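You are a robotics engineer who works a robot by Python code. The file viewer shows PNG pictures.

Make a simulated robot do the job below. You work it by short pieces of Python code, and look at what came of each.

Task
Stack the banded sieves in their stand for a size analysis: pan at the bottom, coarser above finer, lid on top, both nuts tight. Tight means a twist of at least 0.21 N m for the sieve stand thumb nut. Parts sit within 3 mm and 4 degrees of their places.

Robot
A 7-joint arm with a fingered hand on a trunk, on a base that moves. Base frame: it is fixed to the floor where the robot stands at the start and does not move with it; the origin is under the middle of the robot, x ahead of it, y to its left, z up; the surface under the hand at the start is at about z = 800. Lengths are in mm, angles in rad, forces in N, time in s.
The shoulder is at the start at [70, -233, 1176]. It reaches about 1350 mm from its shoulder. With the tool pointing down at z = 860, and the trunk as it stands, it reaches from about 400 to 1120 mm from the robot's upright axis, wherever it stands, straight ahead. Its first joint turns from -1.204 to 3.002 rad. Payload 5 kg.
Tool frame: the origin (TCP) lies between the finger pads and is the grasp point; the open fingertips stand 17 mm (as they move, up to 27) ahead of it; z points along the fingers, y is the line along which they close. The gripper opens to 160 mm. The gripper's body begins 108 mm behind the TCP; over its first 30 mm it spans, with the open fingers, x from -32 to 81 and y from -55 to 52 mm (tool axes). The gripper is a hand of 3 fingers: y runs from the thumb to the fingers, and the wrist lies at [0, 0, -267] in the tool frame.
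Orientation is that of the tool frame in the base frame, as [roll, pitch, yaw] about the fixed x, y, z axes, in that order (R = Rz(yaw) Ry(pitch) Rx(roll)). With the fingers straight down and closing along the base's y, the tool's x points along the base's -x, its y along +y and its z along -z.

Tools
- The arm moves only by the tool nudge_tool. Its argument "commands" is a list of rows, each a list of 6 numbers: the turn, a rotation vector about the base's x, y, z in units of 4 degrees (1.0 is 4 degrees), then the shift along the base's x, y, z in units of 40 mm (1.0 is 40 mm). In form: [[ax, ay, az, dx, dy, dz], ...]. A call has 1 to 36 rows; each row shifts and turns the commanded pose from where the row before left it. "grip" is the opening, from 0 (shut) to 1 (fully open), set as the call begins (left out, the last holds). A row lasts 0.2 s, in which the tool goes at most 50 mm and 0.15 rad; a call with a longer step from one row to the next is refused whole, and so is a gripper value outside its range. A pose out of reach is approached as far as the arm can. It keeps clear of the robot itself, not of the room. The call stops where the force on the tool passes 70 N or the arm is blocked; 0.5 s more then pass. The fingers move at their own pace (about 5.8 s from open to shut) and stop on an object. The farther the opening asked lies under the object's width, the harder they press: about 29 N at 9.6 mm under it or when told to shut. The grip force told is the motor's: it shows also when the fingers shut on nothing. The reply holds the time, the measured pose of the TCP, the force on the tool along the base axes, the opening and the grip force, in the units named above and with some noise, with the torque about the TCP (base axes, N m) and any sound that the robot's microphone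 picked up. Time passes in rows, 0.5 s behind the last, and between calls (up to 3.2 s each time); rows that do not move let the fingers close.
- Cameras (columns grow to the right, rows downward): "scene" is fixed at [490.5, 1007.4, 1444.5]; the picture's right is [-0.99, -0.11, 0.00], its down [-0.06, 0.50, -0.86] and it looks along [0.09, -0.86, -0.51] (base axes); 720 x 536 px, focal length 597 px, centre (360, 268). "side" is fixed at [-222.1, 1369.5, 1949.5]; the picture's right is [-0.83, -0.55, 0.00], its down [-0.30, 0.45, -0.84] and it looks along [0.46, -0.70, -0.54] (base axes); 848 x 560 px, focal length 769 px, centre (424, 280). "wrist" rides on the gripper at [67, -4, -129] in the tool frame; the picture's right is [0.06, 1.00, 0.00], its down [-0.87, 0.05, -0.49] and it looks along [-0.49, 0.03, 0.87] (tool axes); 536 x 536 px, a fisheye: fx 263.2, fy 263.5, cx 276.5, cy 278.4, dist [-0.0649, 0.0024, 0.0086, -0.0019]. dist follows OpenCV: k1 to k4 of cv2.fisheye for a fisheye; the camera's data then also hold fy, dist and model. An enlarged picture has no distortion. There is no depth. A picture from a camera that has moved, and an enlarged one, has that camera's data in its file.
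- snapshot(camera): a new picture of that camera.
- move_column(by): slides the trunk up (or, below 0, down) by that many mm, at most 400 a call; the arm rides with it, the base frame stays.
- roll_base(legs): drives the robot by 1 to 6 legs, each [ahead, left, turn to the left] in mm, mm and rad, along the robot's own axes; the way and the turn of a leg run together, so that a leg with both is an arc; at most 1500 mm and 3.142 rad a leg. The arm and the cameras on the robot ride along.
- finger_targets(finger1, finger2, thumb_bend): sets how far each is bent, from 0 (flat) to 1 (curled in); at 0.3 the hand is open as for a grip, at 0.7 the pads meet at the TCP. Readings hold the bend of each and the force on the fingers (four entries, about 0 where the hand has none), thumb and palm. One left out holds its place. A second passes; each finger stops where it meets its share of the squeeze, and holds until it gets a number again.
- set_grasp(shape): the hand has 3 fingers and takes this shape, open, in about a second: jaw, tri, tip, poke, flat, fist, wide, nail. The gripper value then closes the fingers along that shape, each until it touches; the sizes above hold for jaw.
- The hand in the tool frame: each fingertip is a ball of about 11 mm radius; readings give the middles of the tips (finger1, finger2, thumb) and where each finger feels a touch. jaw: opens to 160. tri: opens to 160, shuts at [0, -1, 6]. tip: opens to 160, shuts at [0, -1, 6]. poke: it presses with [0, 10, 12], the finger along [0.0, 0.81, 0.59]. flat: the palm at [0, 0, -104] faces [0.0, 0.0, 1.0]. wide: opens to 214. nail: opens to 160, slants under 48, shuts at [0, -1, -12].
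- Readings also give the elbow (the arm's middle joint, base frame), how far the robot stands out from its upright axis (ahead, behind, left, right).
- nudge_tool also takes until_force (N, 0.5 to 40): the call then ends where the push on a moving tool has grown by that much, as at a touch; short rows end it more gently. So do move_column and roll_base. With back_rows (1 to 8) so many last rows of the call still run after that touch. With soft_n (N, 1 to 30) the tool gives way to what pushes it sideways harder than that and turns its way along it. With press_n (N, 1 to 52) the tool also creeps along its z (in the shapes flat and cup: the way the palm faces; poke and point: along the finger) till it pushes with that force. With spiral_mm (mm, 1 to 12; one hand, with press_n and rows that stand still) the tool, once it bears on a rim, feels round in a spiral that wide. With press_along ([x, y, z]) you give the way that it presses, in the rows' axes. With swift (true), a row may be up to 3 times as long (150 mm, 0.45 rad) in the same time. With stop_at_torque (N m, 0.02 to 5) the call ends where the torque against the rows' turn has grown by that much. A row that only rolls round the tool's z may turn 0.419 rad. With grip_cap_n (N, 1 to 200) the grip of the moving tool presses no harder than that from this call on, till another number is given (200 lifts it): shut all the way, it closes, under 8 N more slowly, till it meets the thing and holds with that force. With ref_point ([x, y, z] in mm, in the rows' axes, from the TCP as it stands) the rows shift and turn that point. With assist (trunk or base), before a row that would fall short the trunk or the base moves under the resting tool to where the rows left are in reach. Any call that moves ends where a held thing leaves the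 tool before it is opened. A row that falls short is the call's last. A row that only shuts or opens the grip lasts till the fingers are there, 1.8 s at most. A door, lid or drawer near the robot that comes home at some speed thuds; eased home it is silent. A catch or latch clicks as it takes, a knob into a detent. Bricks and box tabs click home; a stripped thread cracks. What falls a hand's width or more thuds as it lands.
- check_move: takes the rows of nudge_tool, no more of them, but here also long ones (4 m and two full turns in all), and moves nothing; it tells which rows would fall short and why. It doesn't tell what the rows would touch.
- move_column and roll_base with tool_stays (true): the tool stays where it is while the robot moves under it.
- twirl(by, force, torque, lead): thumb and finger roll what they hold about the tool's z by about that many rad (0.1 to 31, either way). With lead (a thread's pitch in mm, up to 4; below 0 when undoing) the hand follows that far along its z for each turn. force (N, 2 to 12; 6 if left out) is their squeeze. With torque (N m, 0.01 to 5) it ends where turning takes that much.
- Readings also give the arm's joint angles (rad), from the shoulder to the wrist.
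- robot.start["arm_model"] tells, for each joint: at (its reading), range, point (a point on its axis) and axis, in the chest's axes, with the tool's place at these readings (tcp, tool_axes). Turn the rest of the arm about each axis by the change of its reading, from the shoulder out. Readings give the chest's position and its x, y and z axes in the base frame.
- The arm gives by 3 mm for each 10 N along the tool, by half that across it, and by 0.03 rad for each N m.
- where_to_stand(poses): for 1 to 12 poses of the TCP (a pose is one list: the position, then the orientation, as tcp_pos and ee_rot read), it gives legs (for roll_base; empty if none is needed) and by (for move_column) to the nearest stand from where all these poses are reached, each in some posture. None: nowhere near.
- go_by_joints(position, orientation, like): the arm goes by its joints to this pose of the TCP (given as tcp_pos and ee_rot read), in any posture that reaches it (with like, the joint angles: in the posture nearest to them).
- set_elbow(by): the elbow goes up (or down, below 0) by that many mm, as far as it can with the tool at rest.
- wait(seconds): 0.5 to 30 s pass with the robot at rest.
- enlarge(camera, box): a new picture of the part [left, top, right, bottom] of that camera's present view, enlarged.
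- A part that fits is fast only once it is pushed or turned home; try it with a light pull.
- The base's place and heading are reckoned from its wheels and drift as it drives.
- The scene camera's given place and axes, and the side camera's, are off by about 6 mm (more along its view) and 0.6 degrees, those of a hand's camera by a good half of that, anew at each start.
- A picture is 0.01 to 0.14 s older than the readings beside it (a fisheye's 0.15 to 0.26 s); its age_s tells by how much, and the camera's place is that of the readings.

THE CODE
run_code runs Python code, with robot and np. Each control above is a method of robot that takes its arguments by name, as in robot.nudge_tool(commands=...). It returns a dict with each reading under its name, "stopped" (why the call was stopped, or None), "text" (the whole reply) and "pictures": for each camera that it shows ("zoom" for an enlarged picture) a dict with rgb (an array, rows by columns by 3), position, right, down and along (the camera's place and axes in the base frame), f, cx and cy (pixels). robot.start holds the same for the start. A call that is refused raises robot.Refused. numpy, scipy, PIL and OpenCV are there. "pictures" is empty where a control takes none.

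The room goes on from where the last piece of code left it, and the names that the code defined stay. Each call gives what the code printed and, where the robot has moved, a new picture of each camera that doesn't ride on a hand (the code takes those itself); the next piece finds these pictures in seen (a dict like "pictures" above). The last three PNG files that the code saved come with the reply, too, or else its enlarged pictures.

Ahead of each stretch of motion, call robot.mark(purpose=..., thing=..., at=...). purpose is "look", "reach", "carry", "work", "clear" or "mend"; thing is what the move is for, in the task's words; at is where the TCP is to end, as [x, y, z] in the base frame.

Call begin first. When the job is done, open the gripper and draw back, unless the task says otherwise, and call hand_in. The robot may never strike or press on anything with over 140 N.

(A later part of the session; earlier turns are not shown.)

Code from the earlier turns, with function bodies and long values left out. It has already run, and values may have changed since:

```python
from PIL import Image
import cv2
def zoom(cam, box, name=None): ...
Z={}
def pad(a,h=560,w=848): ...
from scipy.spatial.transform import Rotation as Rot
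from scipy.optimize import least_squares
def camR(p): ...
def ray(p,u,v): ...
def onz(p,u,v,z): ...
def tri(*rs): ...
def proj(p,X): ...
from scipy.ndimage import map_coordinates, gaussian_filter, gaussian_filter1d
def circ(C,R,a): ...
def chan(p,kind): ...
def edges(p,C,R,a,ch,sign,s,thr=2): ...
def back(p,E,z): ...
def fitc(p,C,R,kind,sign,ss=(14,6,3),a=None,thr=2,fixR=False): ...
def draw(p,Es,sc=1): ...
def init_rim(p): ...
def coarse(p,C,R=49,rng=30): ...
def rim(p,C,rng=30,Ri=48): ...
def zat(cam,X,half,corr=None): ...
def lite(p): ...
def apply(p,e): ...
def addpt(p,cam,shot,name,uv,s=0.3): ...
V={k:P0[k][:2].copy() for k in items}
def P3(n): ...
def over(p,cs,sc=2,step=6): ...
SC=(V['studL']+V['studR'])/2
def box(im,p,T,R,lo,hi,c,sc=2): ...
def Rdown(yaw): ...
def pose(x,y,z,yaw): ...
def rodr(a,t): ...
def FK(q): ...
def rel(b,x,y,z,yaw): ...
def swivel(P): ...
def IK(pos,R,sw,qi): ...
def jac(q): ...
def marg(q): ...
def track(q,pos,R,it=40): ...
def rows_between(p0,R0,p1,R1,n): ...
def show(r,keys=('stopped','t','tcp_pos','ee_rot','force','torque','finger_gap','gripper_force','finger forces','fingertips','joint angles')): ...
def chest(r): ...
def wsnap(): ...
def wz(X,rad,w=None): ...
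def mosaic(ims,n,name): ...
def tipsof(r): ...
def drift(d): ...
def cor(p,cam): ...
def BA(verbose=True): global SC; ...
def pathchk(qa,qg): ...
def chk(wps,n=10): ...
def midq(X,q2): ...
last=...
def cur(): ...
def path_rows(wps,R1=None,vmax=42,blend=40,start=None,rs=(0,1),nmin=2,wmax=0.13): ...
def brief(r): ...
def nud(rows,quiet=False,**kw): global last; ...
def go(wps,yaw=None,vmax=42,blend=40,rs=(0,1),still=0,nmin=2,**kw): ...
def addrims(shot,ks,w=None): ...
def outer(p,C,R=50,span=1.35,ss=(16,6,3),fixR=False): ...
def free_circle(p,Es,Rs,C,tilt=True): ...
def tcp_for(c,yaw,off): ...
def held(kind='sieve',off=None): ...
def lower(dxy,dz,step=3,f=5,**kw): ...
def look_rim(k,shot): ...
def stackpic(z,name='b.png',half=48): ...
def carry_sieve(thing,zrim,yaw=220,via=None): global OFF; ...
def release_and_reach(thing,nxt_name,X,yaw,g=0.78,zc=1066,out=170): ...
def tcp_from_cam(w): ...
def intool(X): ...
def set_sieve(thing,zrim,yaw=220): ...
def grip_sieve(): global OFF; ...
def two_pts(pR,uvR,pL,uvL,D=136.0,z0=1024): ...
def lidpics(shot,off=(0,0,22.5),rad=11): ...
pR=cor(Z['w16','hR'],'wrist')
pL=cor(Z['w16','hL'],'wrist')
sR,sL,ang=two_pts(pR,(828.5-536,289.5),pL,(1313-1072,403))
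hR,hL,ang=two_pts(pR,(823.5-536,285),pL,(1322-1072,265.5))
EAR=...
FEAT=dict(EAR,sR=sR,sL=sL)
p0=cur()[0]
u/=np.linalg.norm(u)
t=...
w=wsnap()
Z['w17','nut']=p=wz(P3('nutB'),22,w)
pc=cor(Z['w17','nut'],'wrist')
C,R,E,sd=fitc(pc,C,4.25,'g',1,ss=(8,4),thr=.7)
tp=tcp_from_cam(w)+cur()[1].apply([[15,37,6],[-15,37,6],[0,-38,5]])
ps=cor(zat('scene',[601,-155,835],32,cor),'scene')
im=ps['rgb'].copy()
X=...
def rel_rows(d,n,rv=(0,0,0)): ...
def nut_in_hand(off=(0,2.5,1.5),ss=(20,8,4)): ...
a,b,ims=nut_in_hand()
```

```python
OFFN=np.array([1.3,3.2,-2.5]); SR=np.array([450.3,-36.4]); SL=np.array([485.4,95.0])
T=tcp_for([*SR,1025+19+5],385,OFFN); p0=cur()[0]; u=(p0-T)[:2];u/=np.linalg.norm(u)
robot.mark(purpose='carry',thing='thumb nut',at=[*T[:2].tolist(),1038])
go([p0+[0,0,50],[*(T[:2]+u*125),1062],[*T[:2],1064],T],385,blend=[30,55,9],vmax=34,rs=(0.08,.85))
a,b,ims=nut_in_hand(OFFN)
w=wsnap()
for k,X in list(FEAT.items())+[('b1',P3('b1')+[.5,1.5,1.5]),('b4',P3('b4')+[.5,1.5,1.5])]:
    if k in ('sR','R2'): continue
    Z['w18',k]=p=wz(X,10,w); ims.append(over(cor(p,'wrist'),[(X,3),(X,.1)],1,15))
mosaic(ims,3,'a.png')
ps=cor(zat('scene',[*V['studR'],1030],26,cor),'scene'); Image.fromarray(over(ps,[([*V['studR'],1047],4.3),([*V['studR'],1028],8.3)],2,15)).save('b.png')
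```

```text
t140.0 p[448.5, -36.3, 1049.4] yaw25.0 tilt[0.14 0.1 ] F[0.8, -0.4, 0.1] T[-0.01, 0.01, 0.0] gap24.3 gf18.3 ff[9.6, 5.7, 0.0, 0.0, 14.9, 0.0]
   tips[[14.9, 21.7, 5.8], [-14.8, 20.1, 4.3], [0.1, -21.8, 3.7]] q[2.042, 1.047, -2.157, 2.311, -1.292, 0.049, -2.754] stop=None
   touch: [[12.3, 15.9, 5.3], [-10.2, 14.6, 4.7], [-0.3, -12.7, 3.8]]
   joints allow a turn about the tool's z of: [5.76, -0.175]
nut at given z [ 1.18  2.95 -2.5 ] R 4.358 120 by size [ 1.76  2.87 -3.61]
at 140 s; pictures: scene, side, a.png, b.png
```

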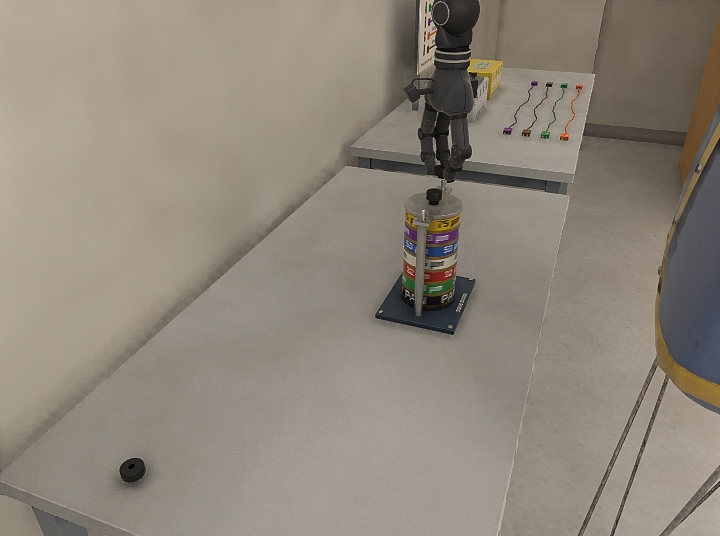

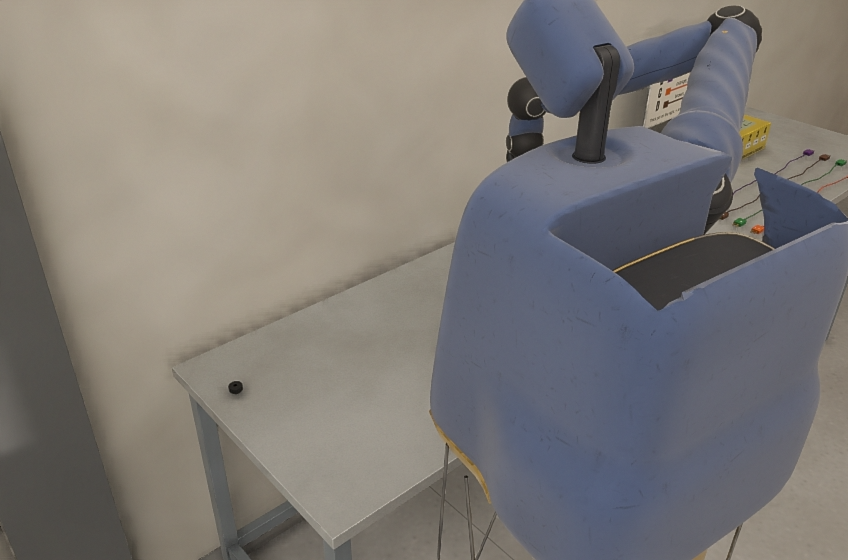

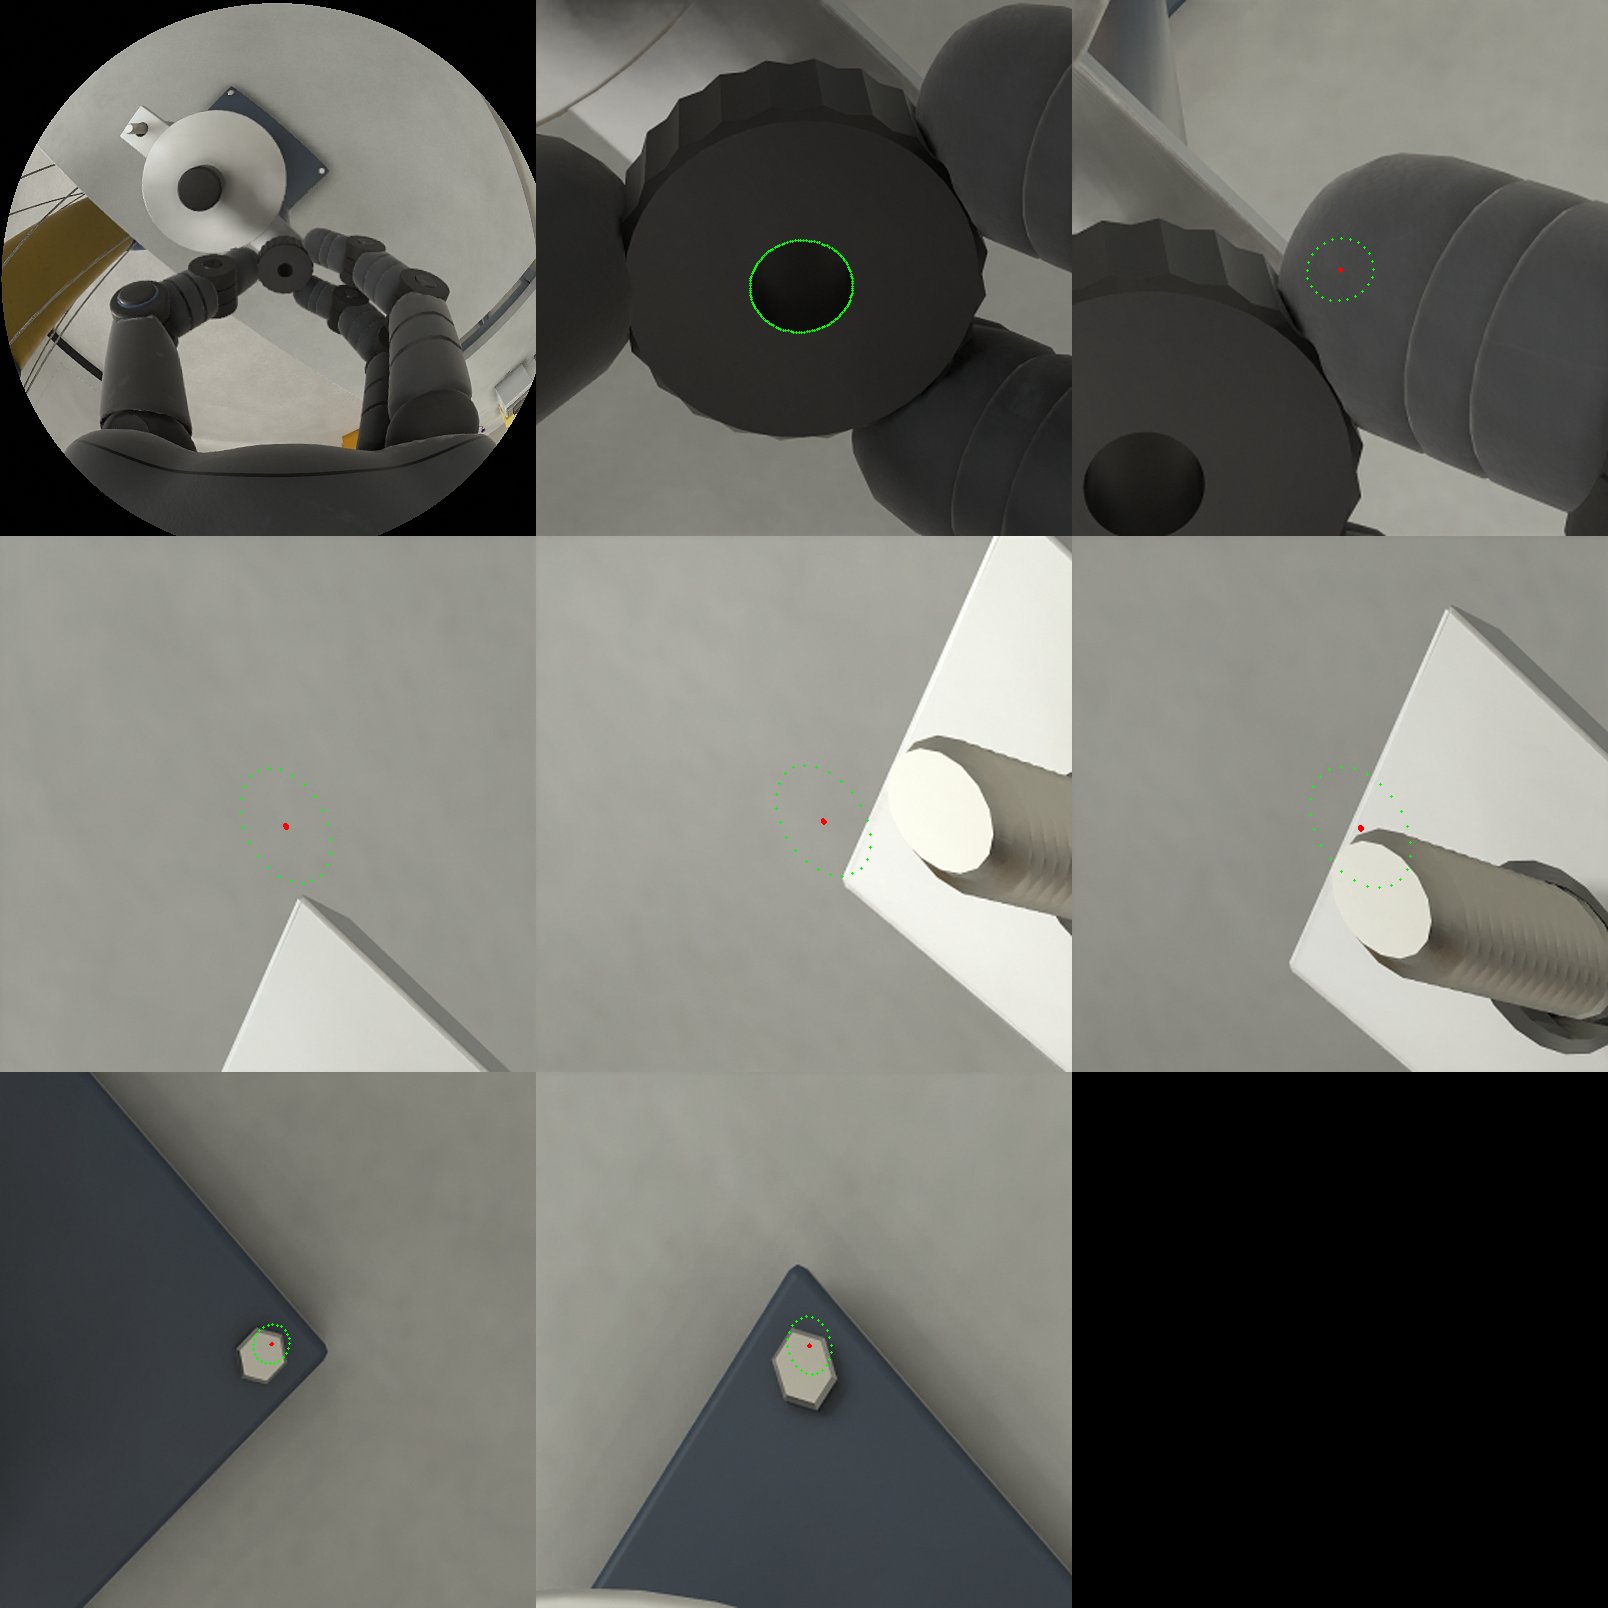

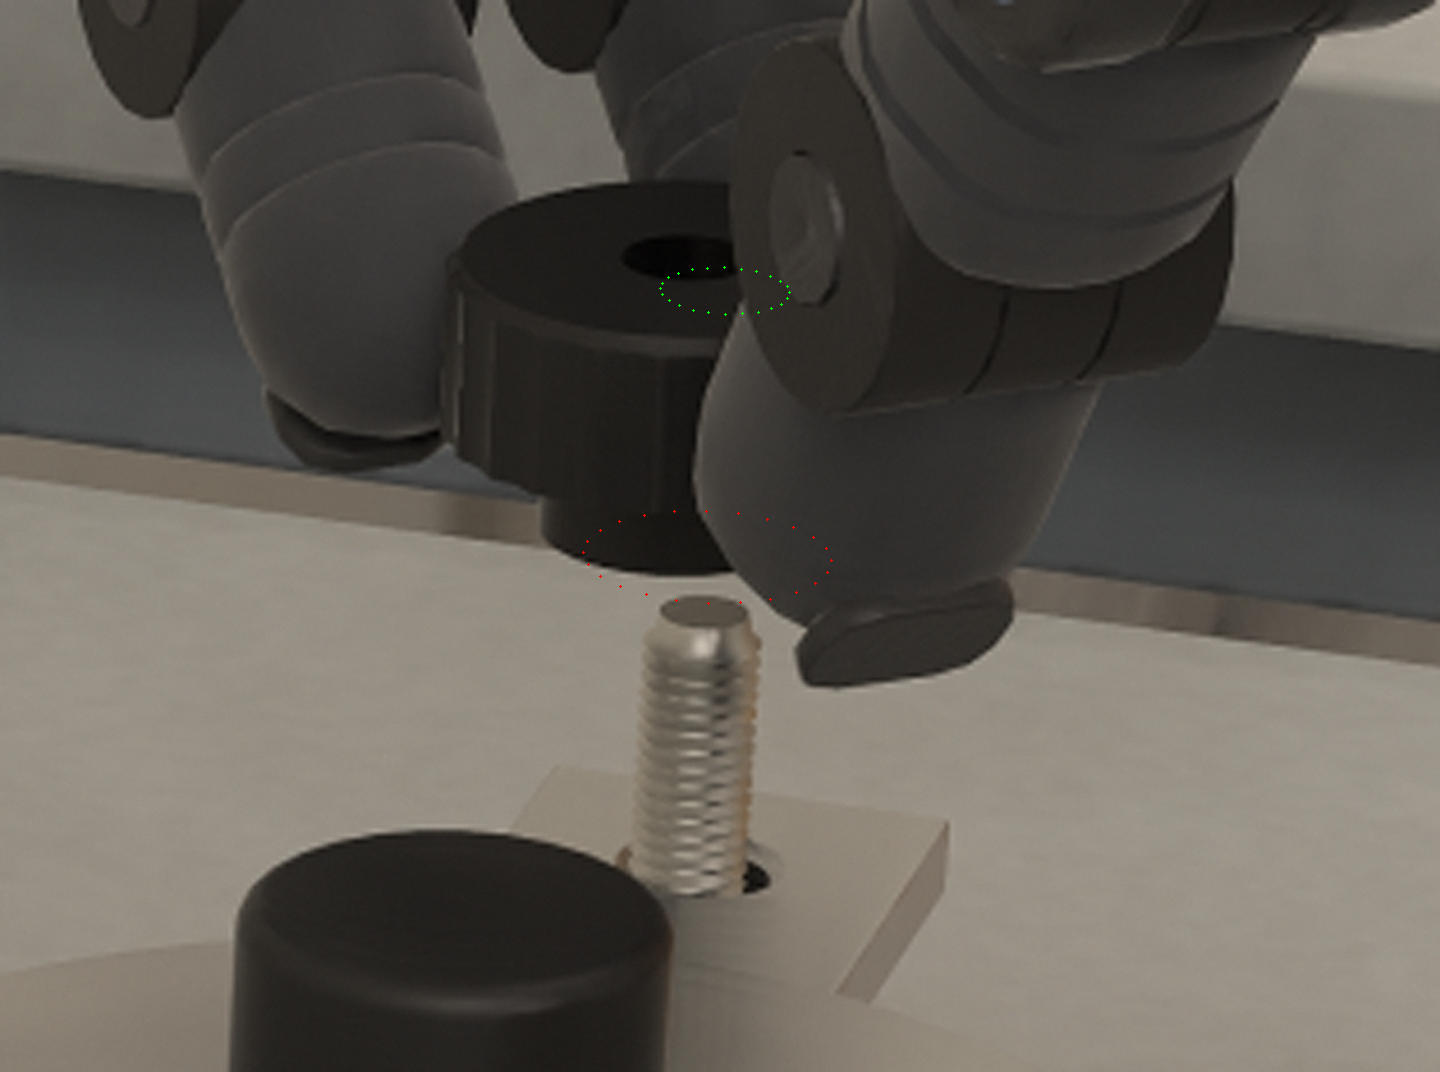

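```python
# model-frame features (frame of the scene camera fit)
dM=(P3('studR')+P3('studL')-FEAT['sR']-FEAT['sL'])/2; FM={k:v+dM for k,v in FEAT.items()}; FM.update({k:P3(k) for k in ('b1','b2','b3','b4')}); print('reported-model at yaw 256',-dM)
def locate(shot,obs,rot=True):
    rays={k:ray(cor(Z[shot,k],'wrist'),*uv) for k,uv in obs.items()}
    def f(x):
        R=Rot.from_rotvec(np.radians(x[3:])); return np.concatenate([np.cross(FM[k]-o-x[:3],R.apply(d))/0.2 for k,(o,d) in rays.items()]+[x[3:]/0.12])
    s=least_squares(f,np.zeros(6)); print('cam shift',s.x,'res',np.abs(s.fun[:-3]).max()*0.2); return s.x
x=locate('w18',{'L1':(300,897-536),'L2':(842-536,880-536),'sL':(1381-1072,900-536),'b1':(261.5,1355.5-1072),'b4':(804.5-536,1366-1072)})
def nut_model(x,a,ps,uv):
    w=wsnap(); o=cor(w,'wrist')['position']; N=tcp_from_cam(w)+cur()[1].apply(a); d=Rot.from_rotvec(np.radians(x[3:])).apply(N-o); print('by wrist only',o+x[:3]+d); d/=np.linalg.norm(d)
    return tri((o+x[:3],d),ray(ps,*uv))
N,e=nut_model(x,b,ps,(687/2,258/2)); print(N,e,N-P3('studR'))
```

```text
reported-model at yaw 256 [1.2  2.08 1.99]
cam shift [ 2.6  -1.76 -0.11  0.01  0.13  0.01] res 0.13192713481750307
by wrist only [ 453.38  -37.91 1051.33]
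[ 452.22  -38.57 1049.12] [0.17, 0.17] [ 2.82 -0.11 25.33]
at 140 s; pictures: none, as the robot has not moved
```

```python
rows=[[0,0,0,-2.8/40,-0.1/40,-1/40]]+[[0,0,0,0,0,-2/40]]*12
nud(rows,until_force=4)
def nutpic(k,z,name='b.png',half=26):
    ps=cor(zat('scene',[*V[k],1024],half,cor),'scene'); Image.fromarray(over(ps,[([*V[k],z],4.3),([*V[k],z-19],8.3)],1.5,15)).save(name); return ps
ps=nutpic('studR',last['tcp_pos'][2]-0.3); a,b,ims=nut_in_hand(OFFN); mosaic(ims,2,'a.png')
```

```text
t141.7 p[446.7, -35.8, 1041.7] yaw25.0 tilt[0.14 0.1 ] F[-1.0, -1.0, 1.7] T[-0.06, -0.03, -0.02] gap23.3 gf17.8 ff[10.2, 6.0, 0.1, 0.0, 15.1, 0.0]
   tips[[14.9, 21.7, 5.8], [-14.5, 20.0, 6.3], [0.1, -21.8, 3.7]] q[2.028, 1.052, -2.157, 2.314, -1.29, 0.035, -2.754] stop=stopped in row 6: the force on the tool changed by as much as was asked; the commanded pose now lies on the row's line, as far along as the tool got
   touch: [[11.6, 16.8, 6.0], [-10.0, 14.0, 4.3], [0.0, -13.5, 3.6]]
   joints allow a turn about the tool's z of: [5.76, -0.175]
   stopped in row 6: the force on the tool changed by as much as was asked; the commanded pose now lies on the row's line, as far along as the tool got
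nut at given z [ 0.68  2.7  -2.5 ] R 4.324 120 by size [ 0.74  2.7  -2.61]
at 142 s; pictures: scene, side, b.png, a.png
```

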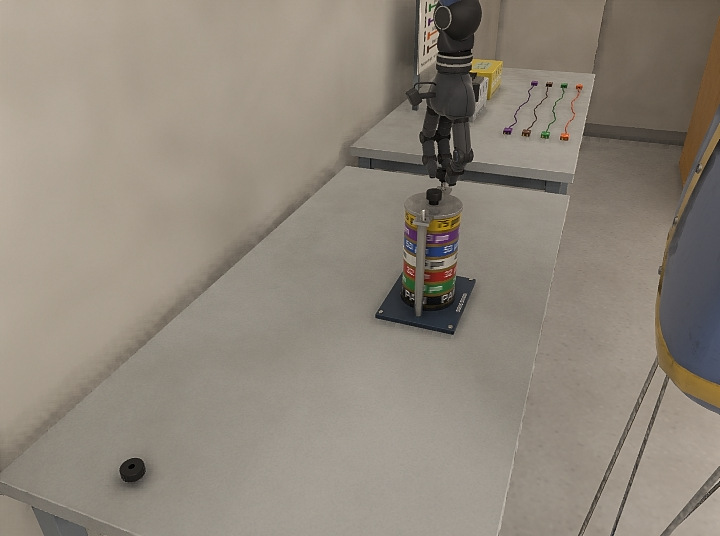

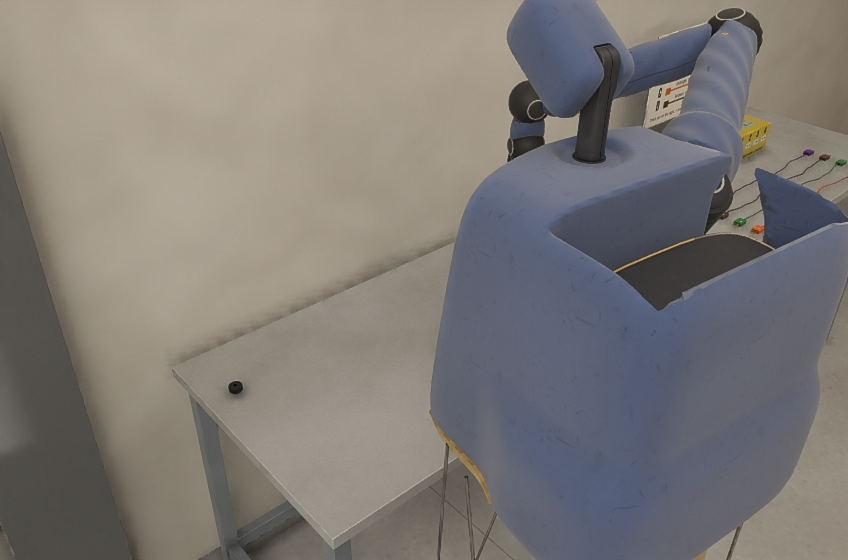

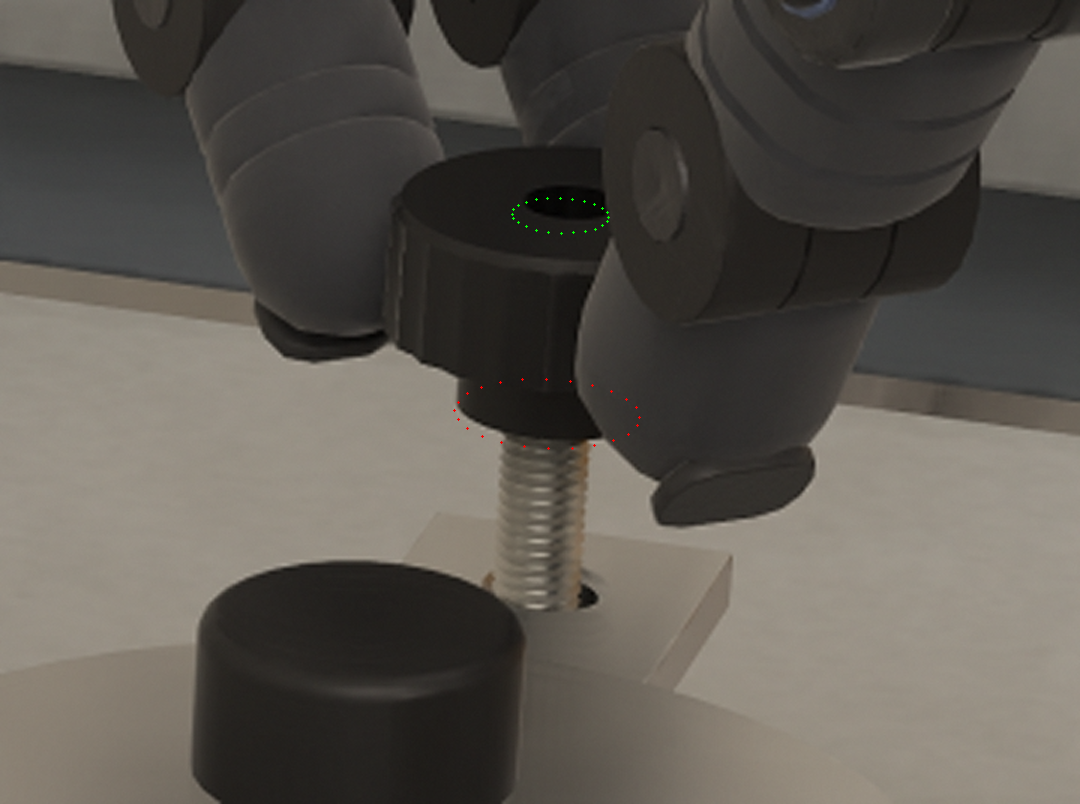

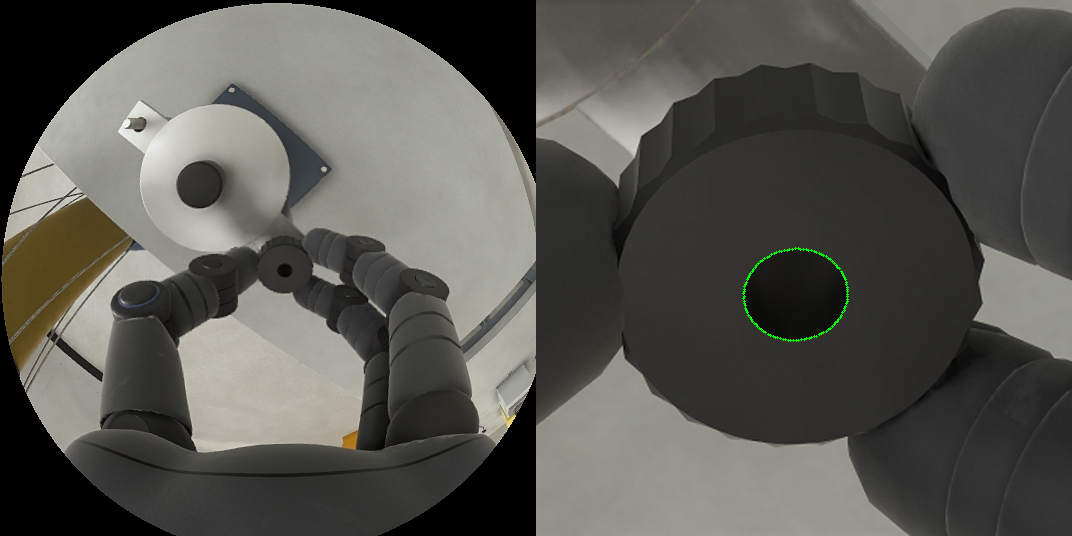

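```python
def featpics(shot,ks,shift):
    w=wsnap(); ims=[]
    for k in ks:
        X=FM[k]-shift; Z[shot,k]=p=wz(X,10,w); pc=cor(p,'wrist'); ims.append(over(pc,[(X,3),(X,.1)],1,15)); print(k,proj(pc,X)[0])
    return ims
mosaic(featpics('w19',['L1','L2','sL','b1','b4'],x[:3]),3,'a.png')
ps=cor(zat('scene',[*V['studR'],1030],15,cor),'scene'); im=over(ps,[([*V['studR'],1042.6],4.3),([*V['studR'],1023.6],8.5),([*V['studR'],1042.6],14.8)],2,10); Image.fromarray((255*(im/255.)**0.6).astype(np.uint8)).save('b.png')
```

```text
L1 [287.46 293.57]
L2 [284.31 283.35]
sL [288.29 288.2 ]
b1 [270.23 272.86]
b4 [269.84 275.72]
at 142 s; pictures: a.png, b.png
```

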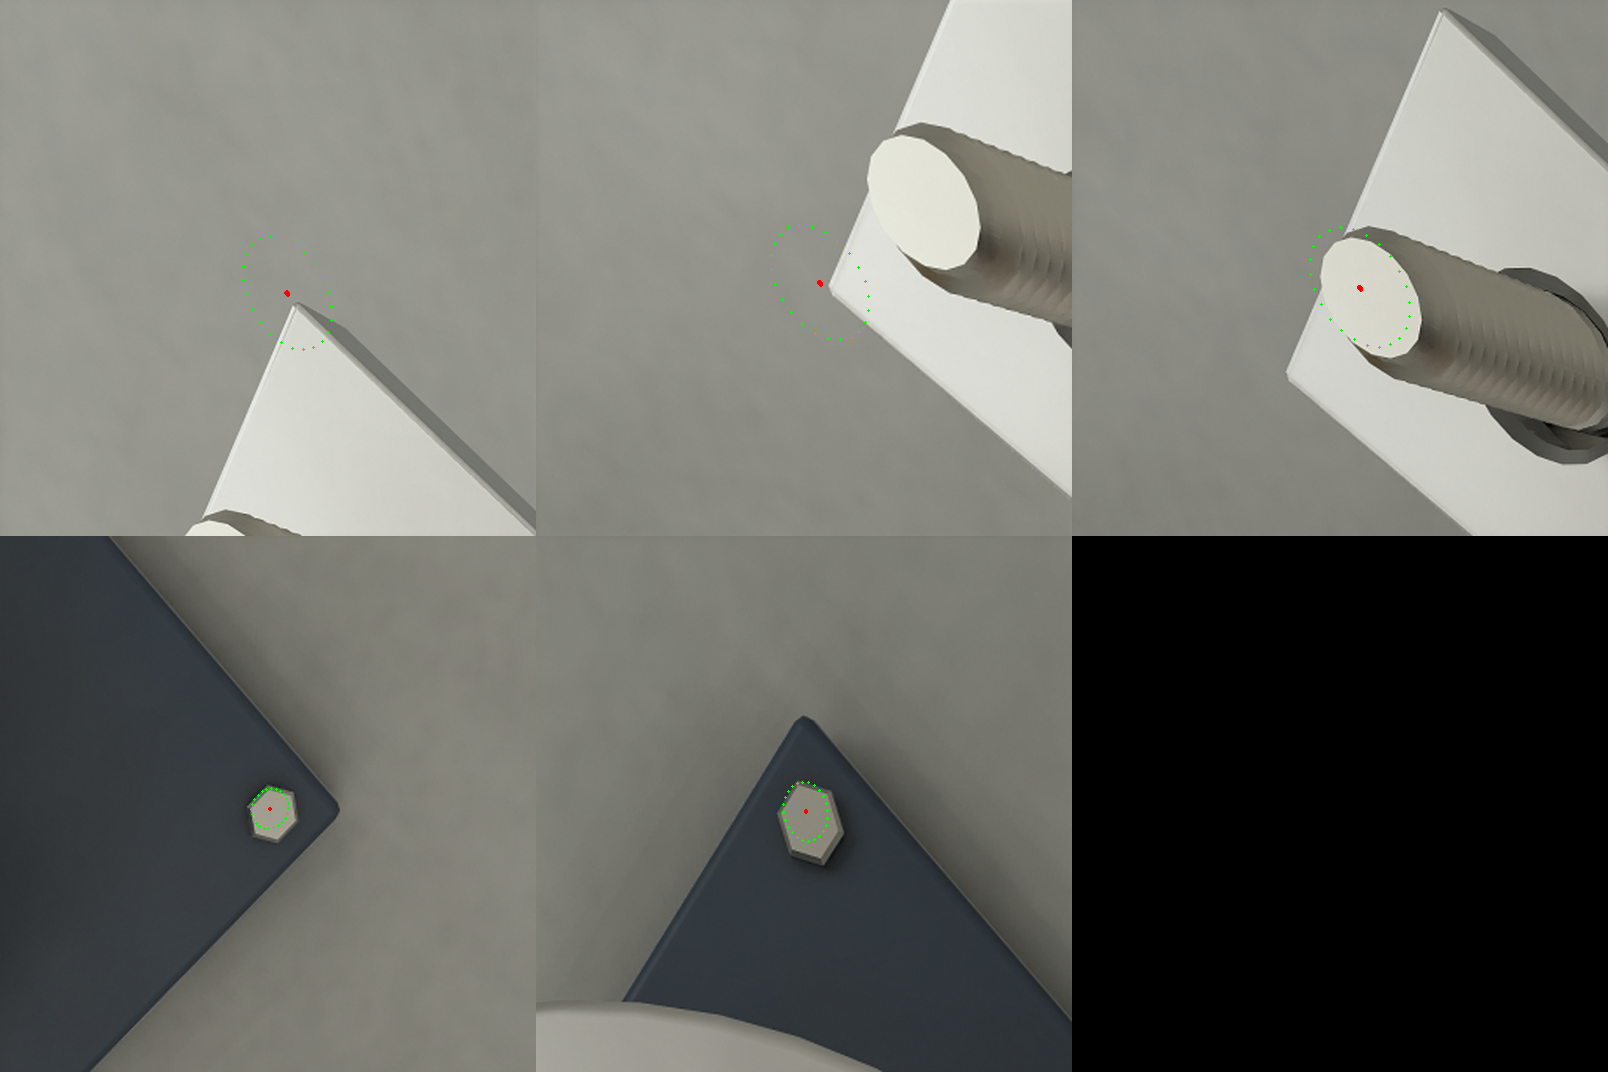

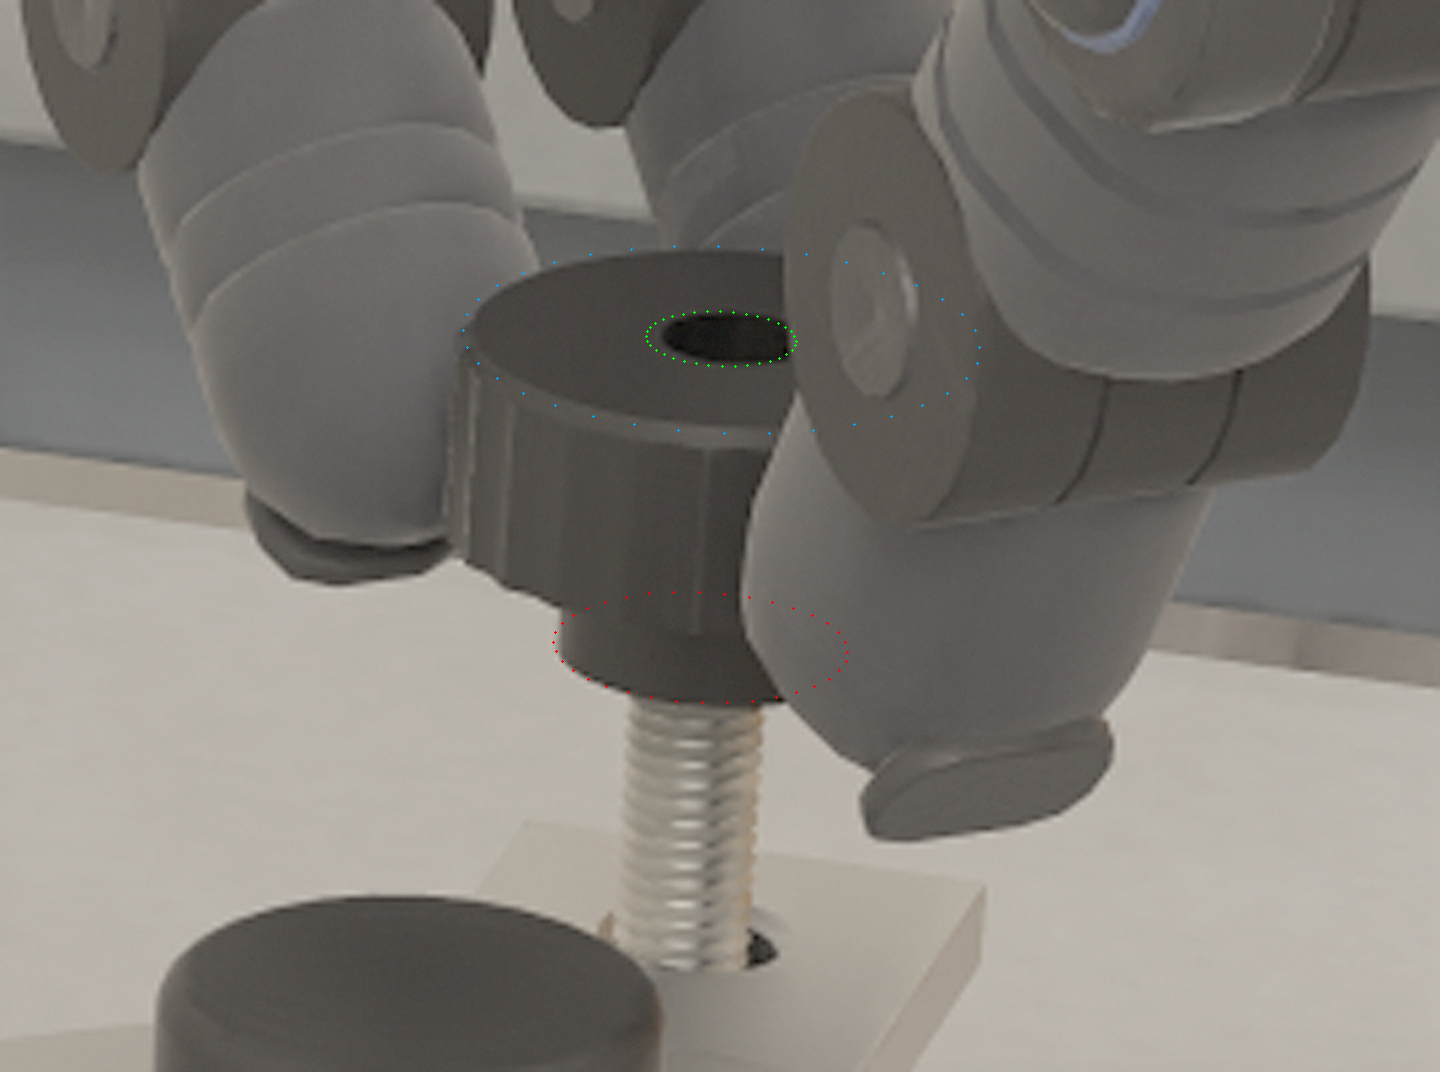

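```python
x=locate('w19',{'L1':(295,303),'L2':(828.5-536,288),'sL':(1371-1072,298),'b1':(273.5,814.5-536),'b4':(811-536,821.5-536)})
N,e=nut_model(x,b,ps,(735/2,338/2)); print(N,e,N-P3('studR'))
w=wsnap(); X=tcp_from_cam(w)+cur()[1].apply(a); p=wz(X,20,w); pc=cor(p,'wrist')
im=over(pc,[(X,4.32),(X,14.8),(X-[0,0,12],15.6)],2,6); Image.fromarray((255*(im/255.)**0.6).astype(np.uint8)).save('a.png')
```

```text
cam shift [ 2.56 -1.41 -0.21  0.09 -0.08  0.01] res 0.1471224025754445
by wrist only [ 448.82  -37.85 1043.77]
[ 448.54  -38.07 1042.88] [0.1, 0.1] [-0.86  0.39 19.09]
at 142 s; pictures: a.png
```

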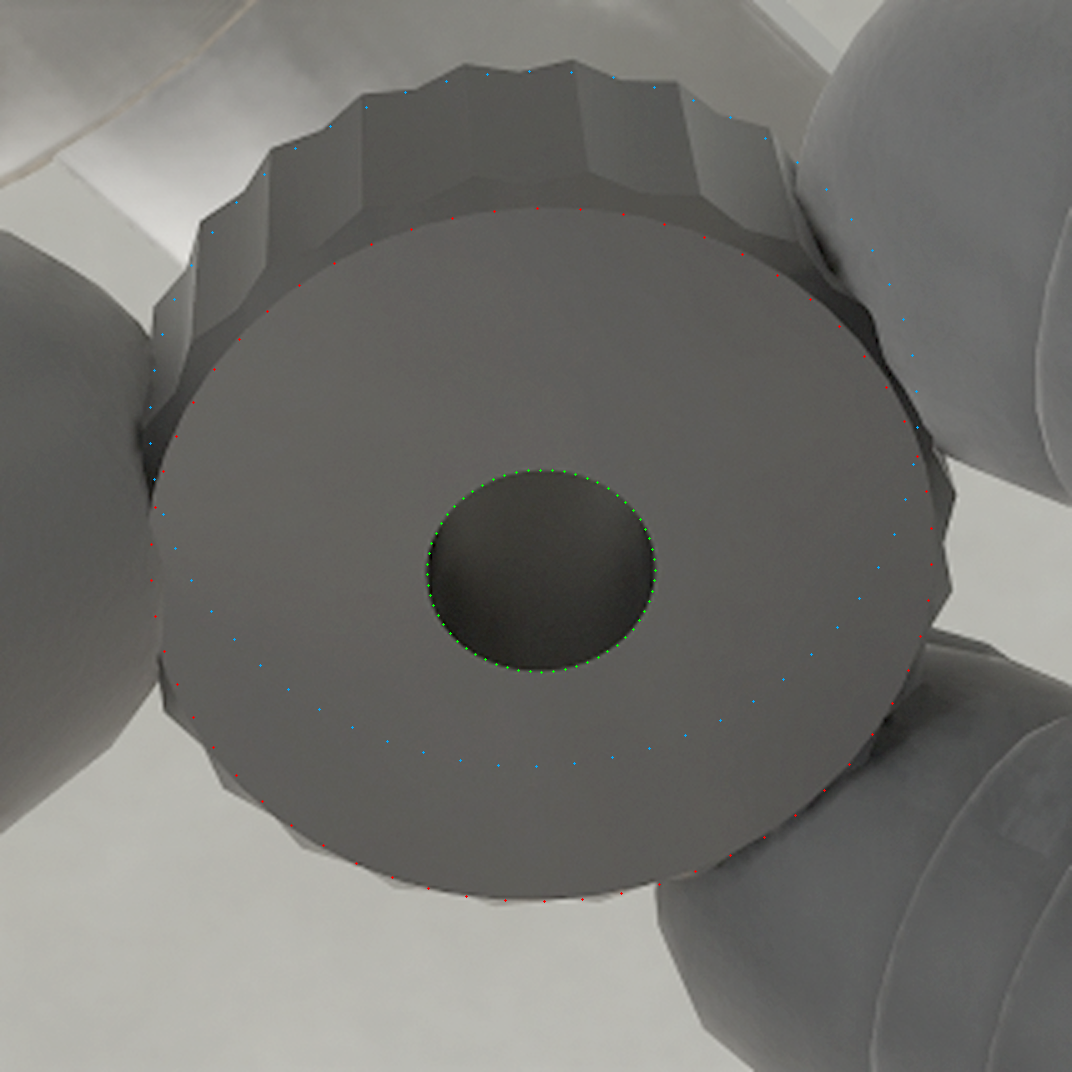

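```python
robot.mark(purpose='work',thing='thumb nut',at=[*cur()[0][:2].tolist(),1024])
ref=cur()[1].apply([1.5,2.7,0]); step=0.25
def roll_rows(ang,step,dz=0):
    n=int(np.ceil(abs(ang)/step)); return [[0,0,float(-np.degrees(ang/n)/4),0,0,float(dz/n/40)]]*n
try:
    nud([[0,0,0,0.6/40,-0.6/40,0]]+roll_rows(5.4,0.27),press_n=3,ref_point=ref.tolist(),stop_at_torque=0.18)
except robot.Refused as e:
    print('refused',e)
ps=nutpic('studR',1042.6); a,b,ims=nut_in_hand(OFFN); mosaic(ims,2,'a.png')
```

```text
t146.8 p[446.1, -39.6, 1028.1] yaw75.1 tilt[ 0.17 -0.16] F[2.3, -3.9, 2.2] T[-0.08, -0.06, 0.03] gap22.7 gf17.9 ff[10.8, 7.5, 0.0, 0.1, 14.4, 0.0]
   tips[[14.9, 21.7, 5.8], [-14.5, 20.0, 6.3], [0.3, -20.7, 3.3]] q[1.73, 1.11, -1.806, 2.299, -1.459, -0.019, 2.63] stop=None
   touch: [[11.0, 14.7, 5.9], [-10.0, 13.7, 6.7], [-0.3, -11.7, 4.3]]
   joints allow a turn about the tool's z of: [0.349, -5.585]
nut at given z [-1.67  3.31 -2.49] R 3.89 60 by size [-9.28  4.34 11.57]
at 147 s; pictures: scene, side, b.png, a.png
```

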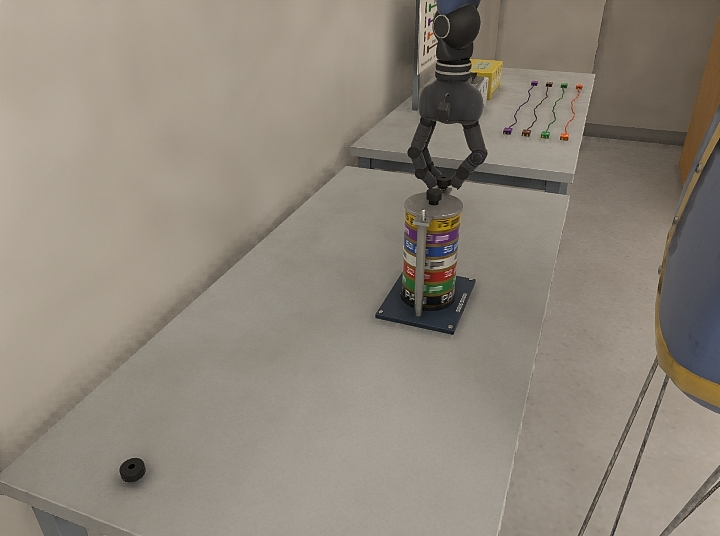

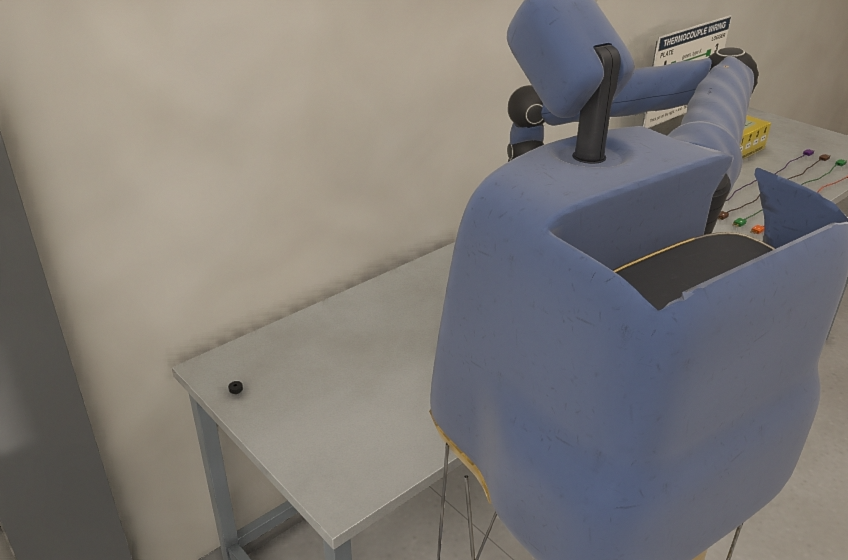

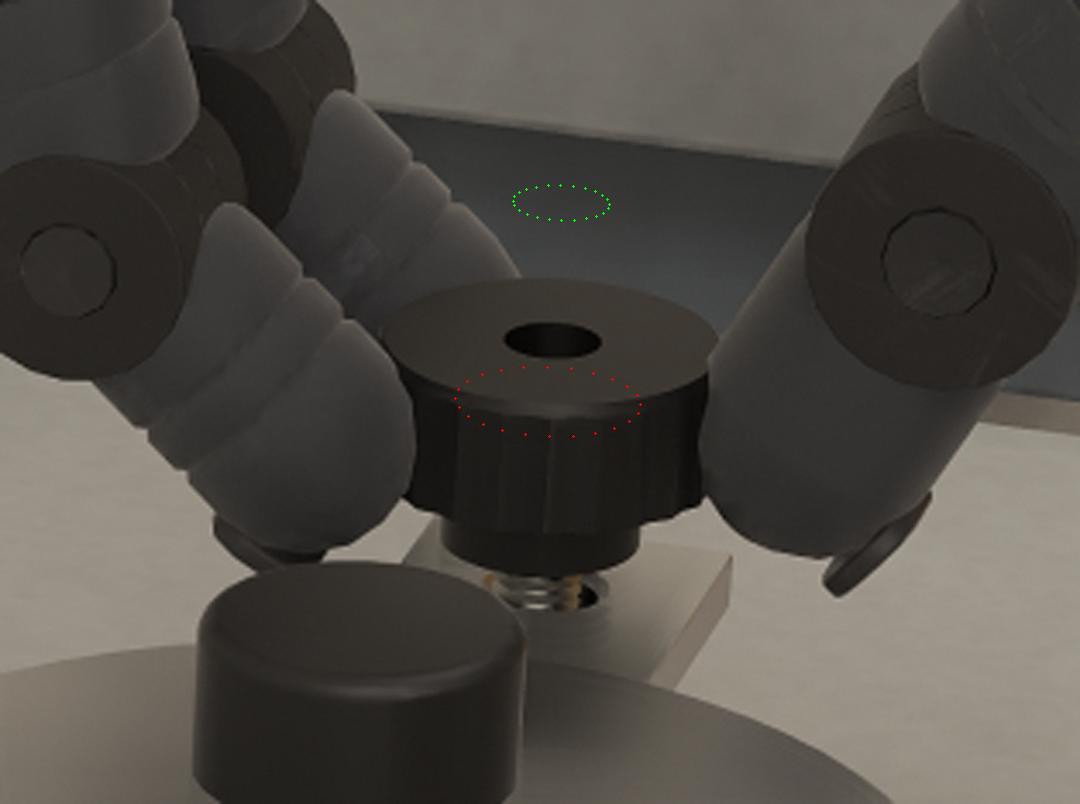

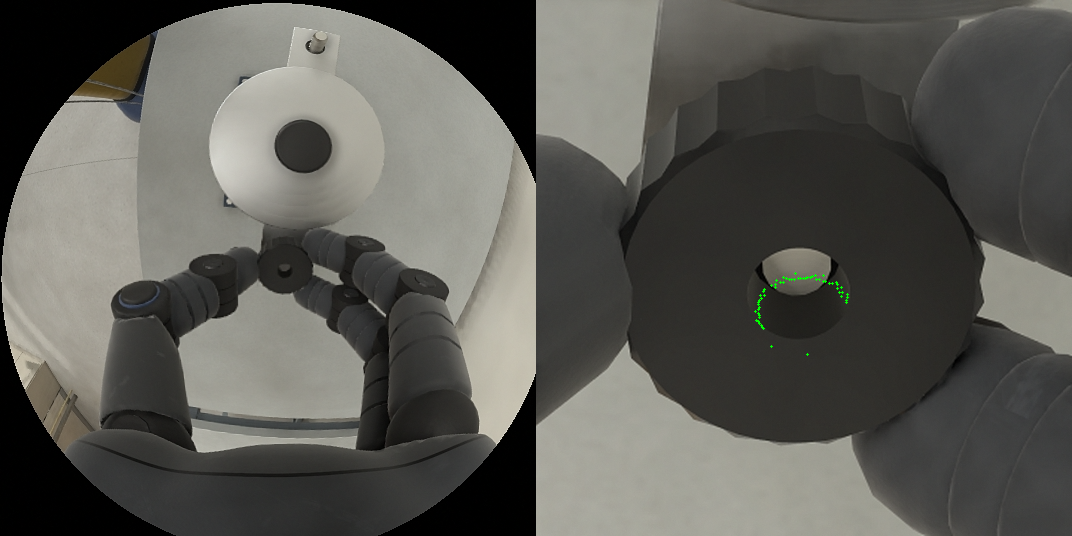

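```python
def nut_z(k,z0):
    ps=cor(zat('scene',[*V[k],1024],26,cor),'scene'); g=chan(ps,'g'); a=np.linspace(0,2*np.pi,40,endpoint=False); best=(-1e9,)
    for dx in np.arange(-1.5,1.6,.15):
        for z in np.arange(z0-3,z0+3,.05):
            v=[map_coordinates(g,(proj(ps,circ([V[k][0]+dx,V[k][1],z],r,a))-.5).T[::-1],order=1) for r in (4.8,3.8)]
            s=np.clip(v[0]-v[1],-30,30).mean()
            if s>best[0]: best=(s,dx,z)
    print('nut top score,dx,z',np.round(best,2)); return best[2]
NREF=np.array([1.0,3.0,0])
def wind_back(ang,d=(0,0,0)):
    ref=cur()[1].apply(NREF)
    return nud([[0]*6]+([[0,0,0,*map(float,np.array(d)/40)]] if np.any(d) else [])+roll_rows(-ang,0.415),grip=0.225,ref_point=ref.tolist())
def screw(ang,step=0.4,tq=0.12,press=2):
    ref=cur()[1].apply(NREF)
    return nud([[0]*6]+roll_rows(ang,step),grip=0.07,press_n=press,ref_point=ref.tolist(),stop_at_torque=tq)
z1=nut_z('studR',1029.6)
wind_back(5.4,(0.3,-0.5,0.7))
w=wsnap(); p=wz(tcp_from_cam(w)+cur()[1].apply(OFFN),30,w); Image.fromarray(p['rgb']).save('a.png')
if not last['stopped']:
    screw(5.4)
    z2=nut_z('studR',z1-1); ps=nutpic('studR',z2)
```

```text
nut top score,dx,z [  29.6    -0.3  1029.45]
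t151.6 p[447.3, -36.6, 1027.5] yaw25.3 tilt[-0.07  0.01] F[-0.9, -0.3, -0.1] T[0.02, 0.03, 0.01] gap36.7 gf0.0 ff[0.0, 0.0, 0.0, 0.1, 0.0, 0.0]
   tips[[15.0, 29.0, 6.3], [-14.6, 28.3, 6.8], [0.2, -29.7, 5.0]] q[1.848, 1.087, -1.958, 2.3, -1.386, -0.002, -2.772] stop=None
   joints allow a turn about the tool's z of: [5.76, -0.175]
t158.0 p[447.1, -39.4, 1026.1] yaw75.5 tilt[-0.03  0.01] F[-1.8, -0.6, 2.2] T[-0.04, -0.02, 0.01] gap23.8 gf17.4 ff[8.3, 6.7, 0.0, 0.1, 14.8, 0.0]
   tips[[15.1, 21.7, 6.3], [-14.8, 19.5, 4.3], [0.5, -21.4, 4.8]] q[1.674, 1.114, -1.74, 2.293, -1.487, -0.021, 2.621] stop=None
   touch: [[9.7, 16.5, 6.1], [-10.7, 13.6, 5.5], [-0.9, -13.1, 4.0]]
   joints allow a turn about the tool's z of: [0.349, -5.585]
nut top score,dx,z [  29.29   -0.15 1028.4 ]
at 158 s; pictures: scene, side, a.png, b.png
```

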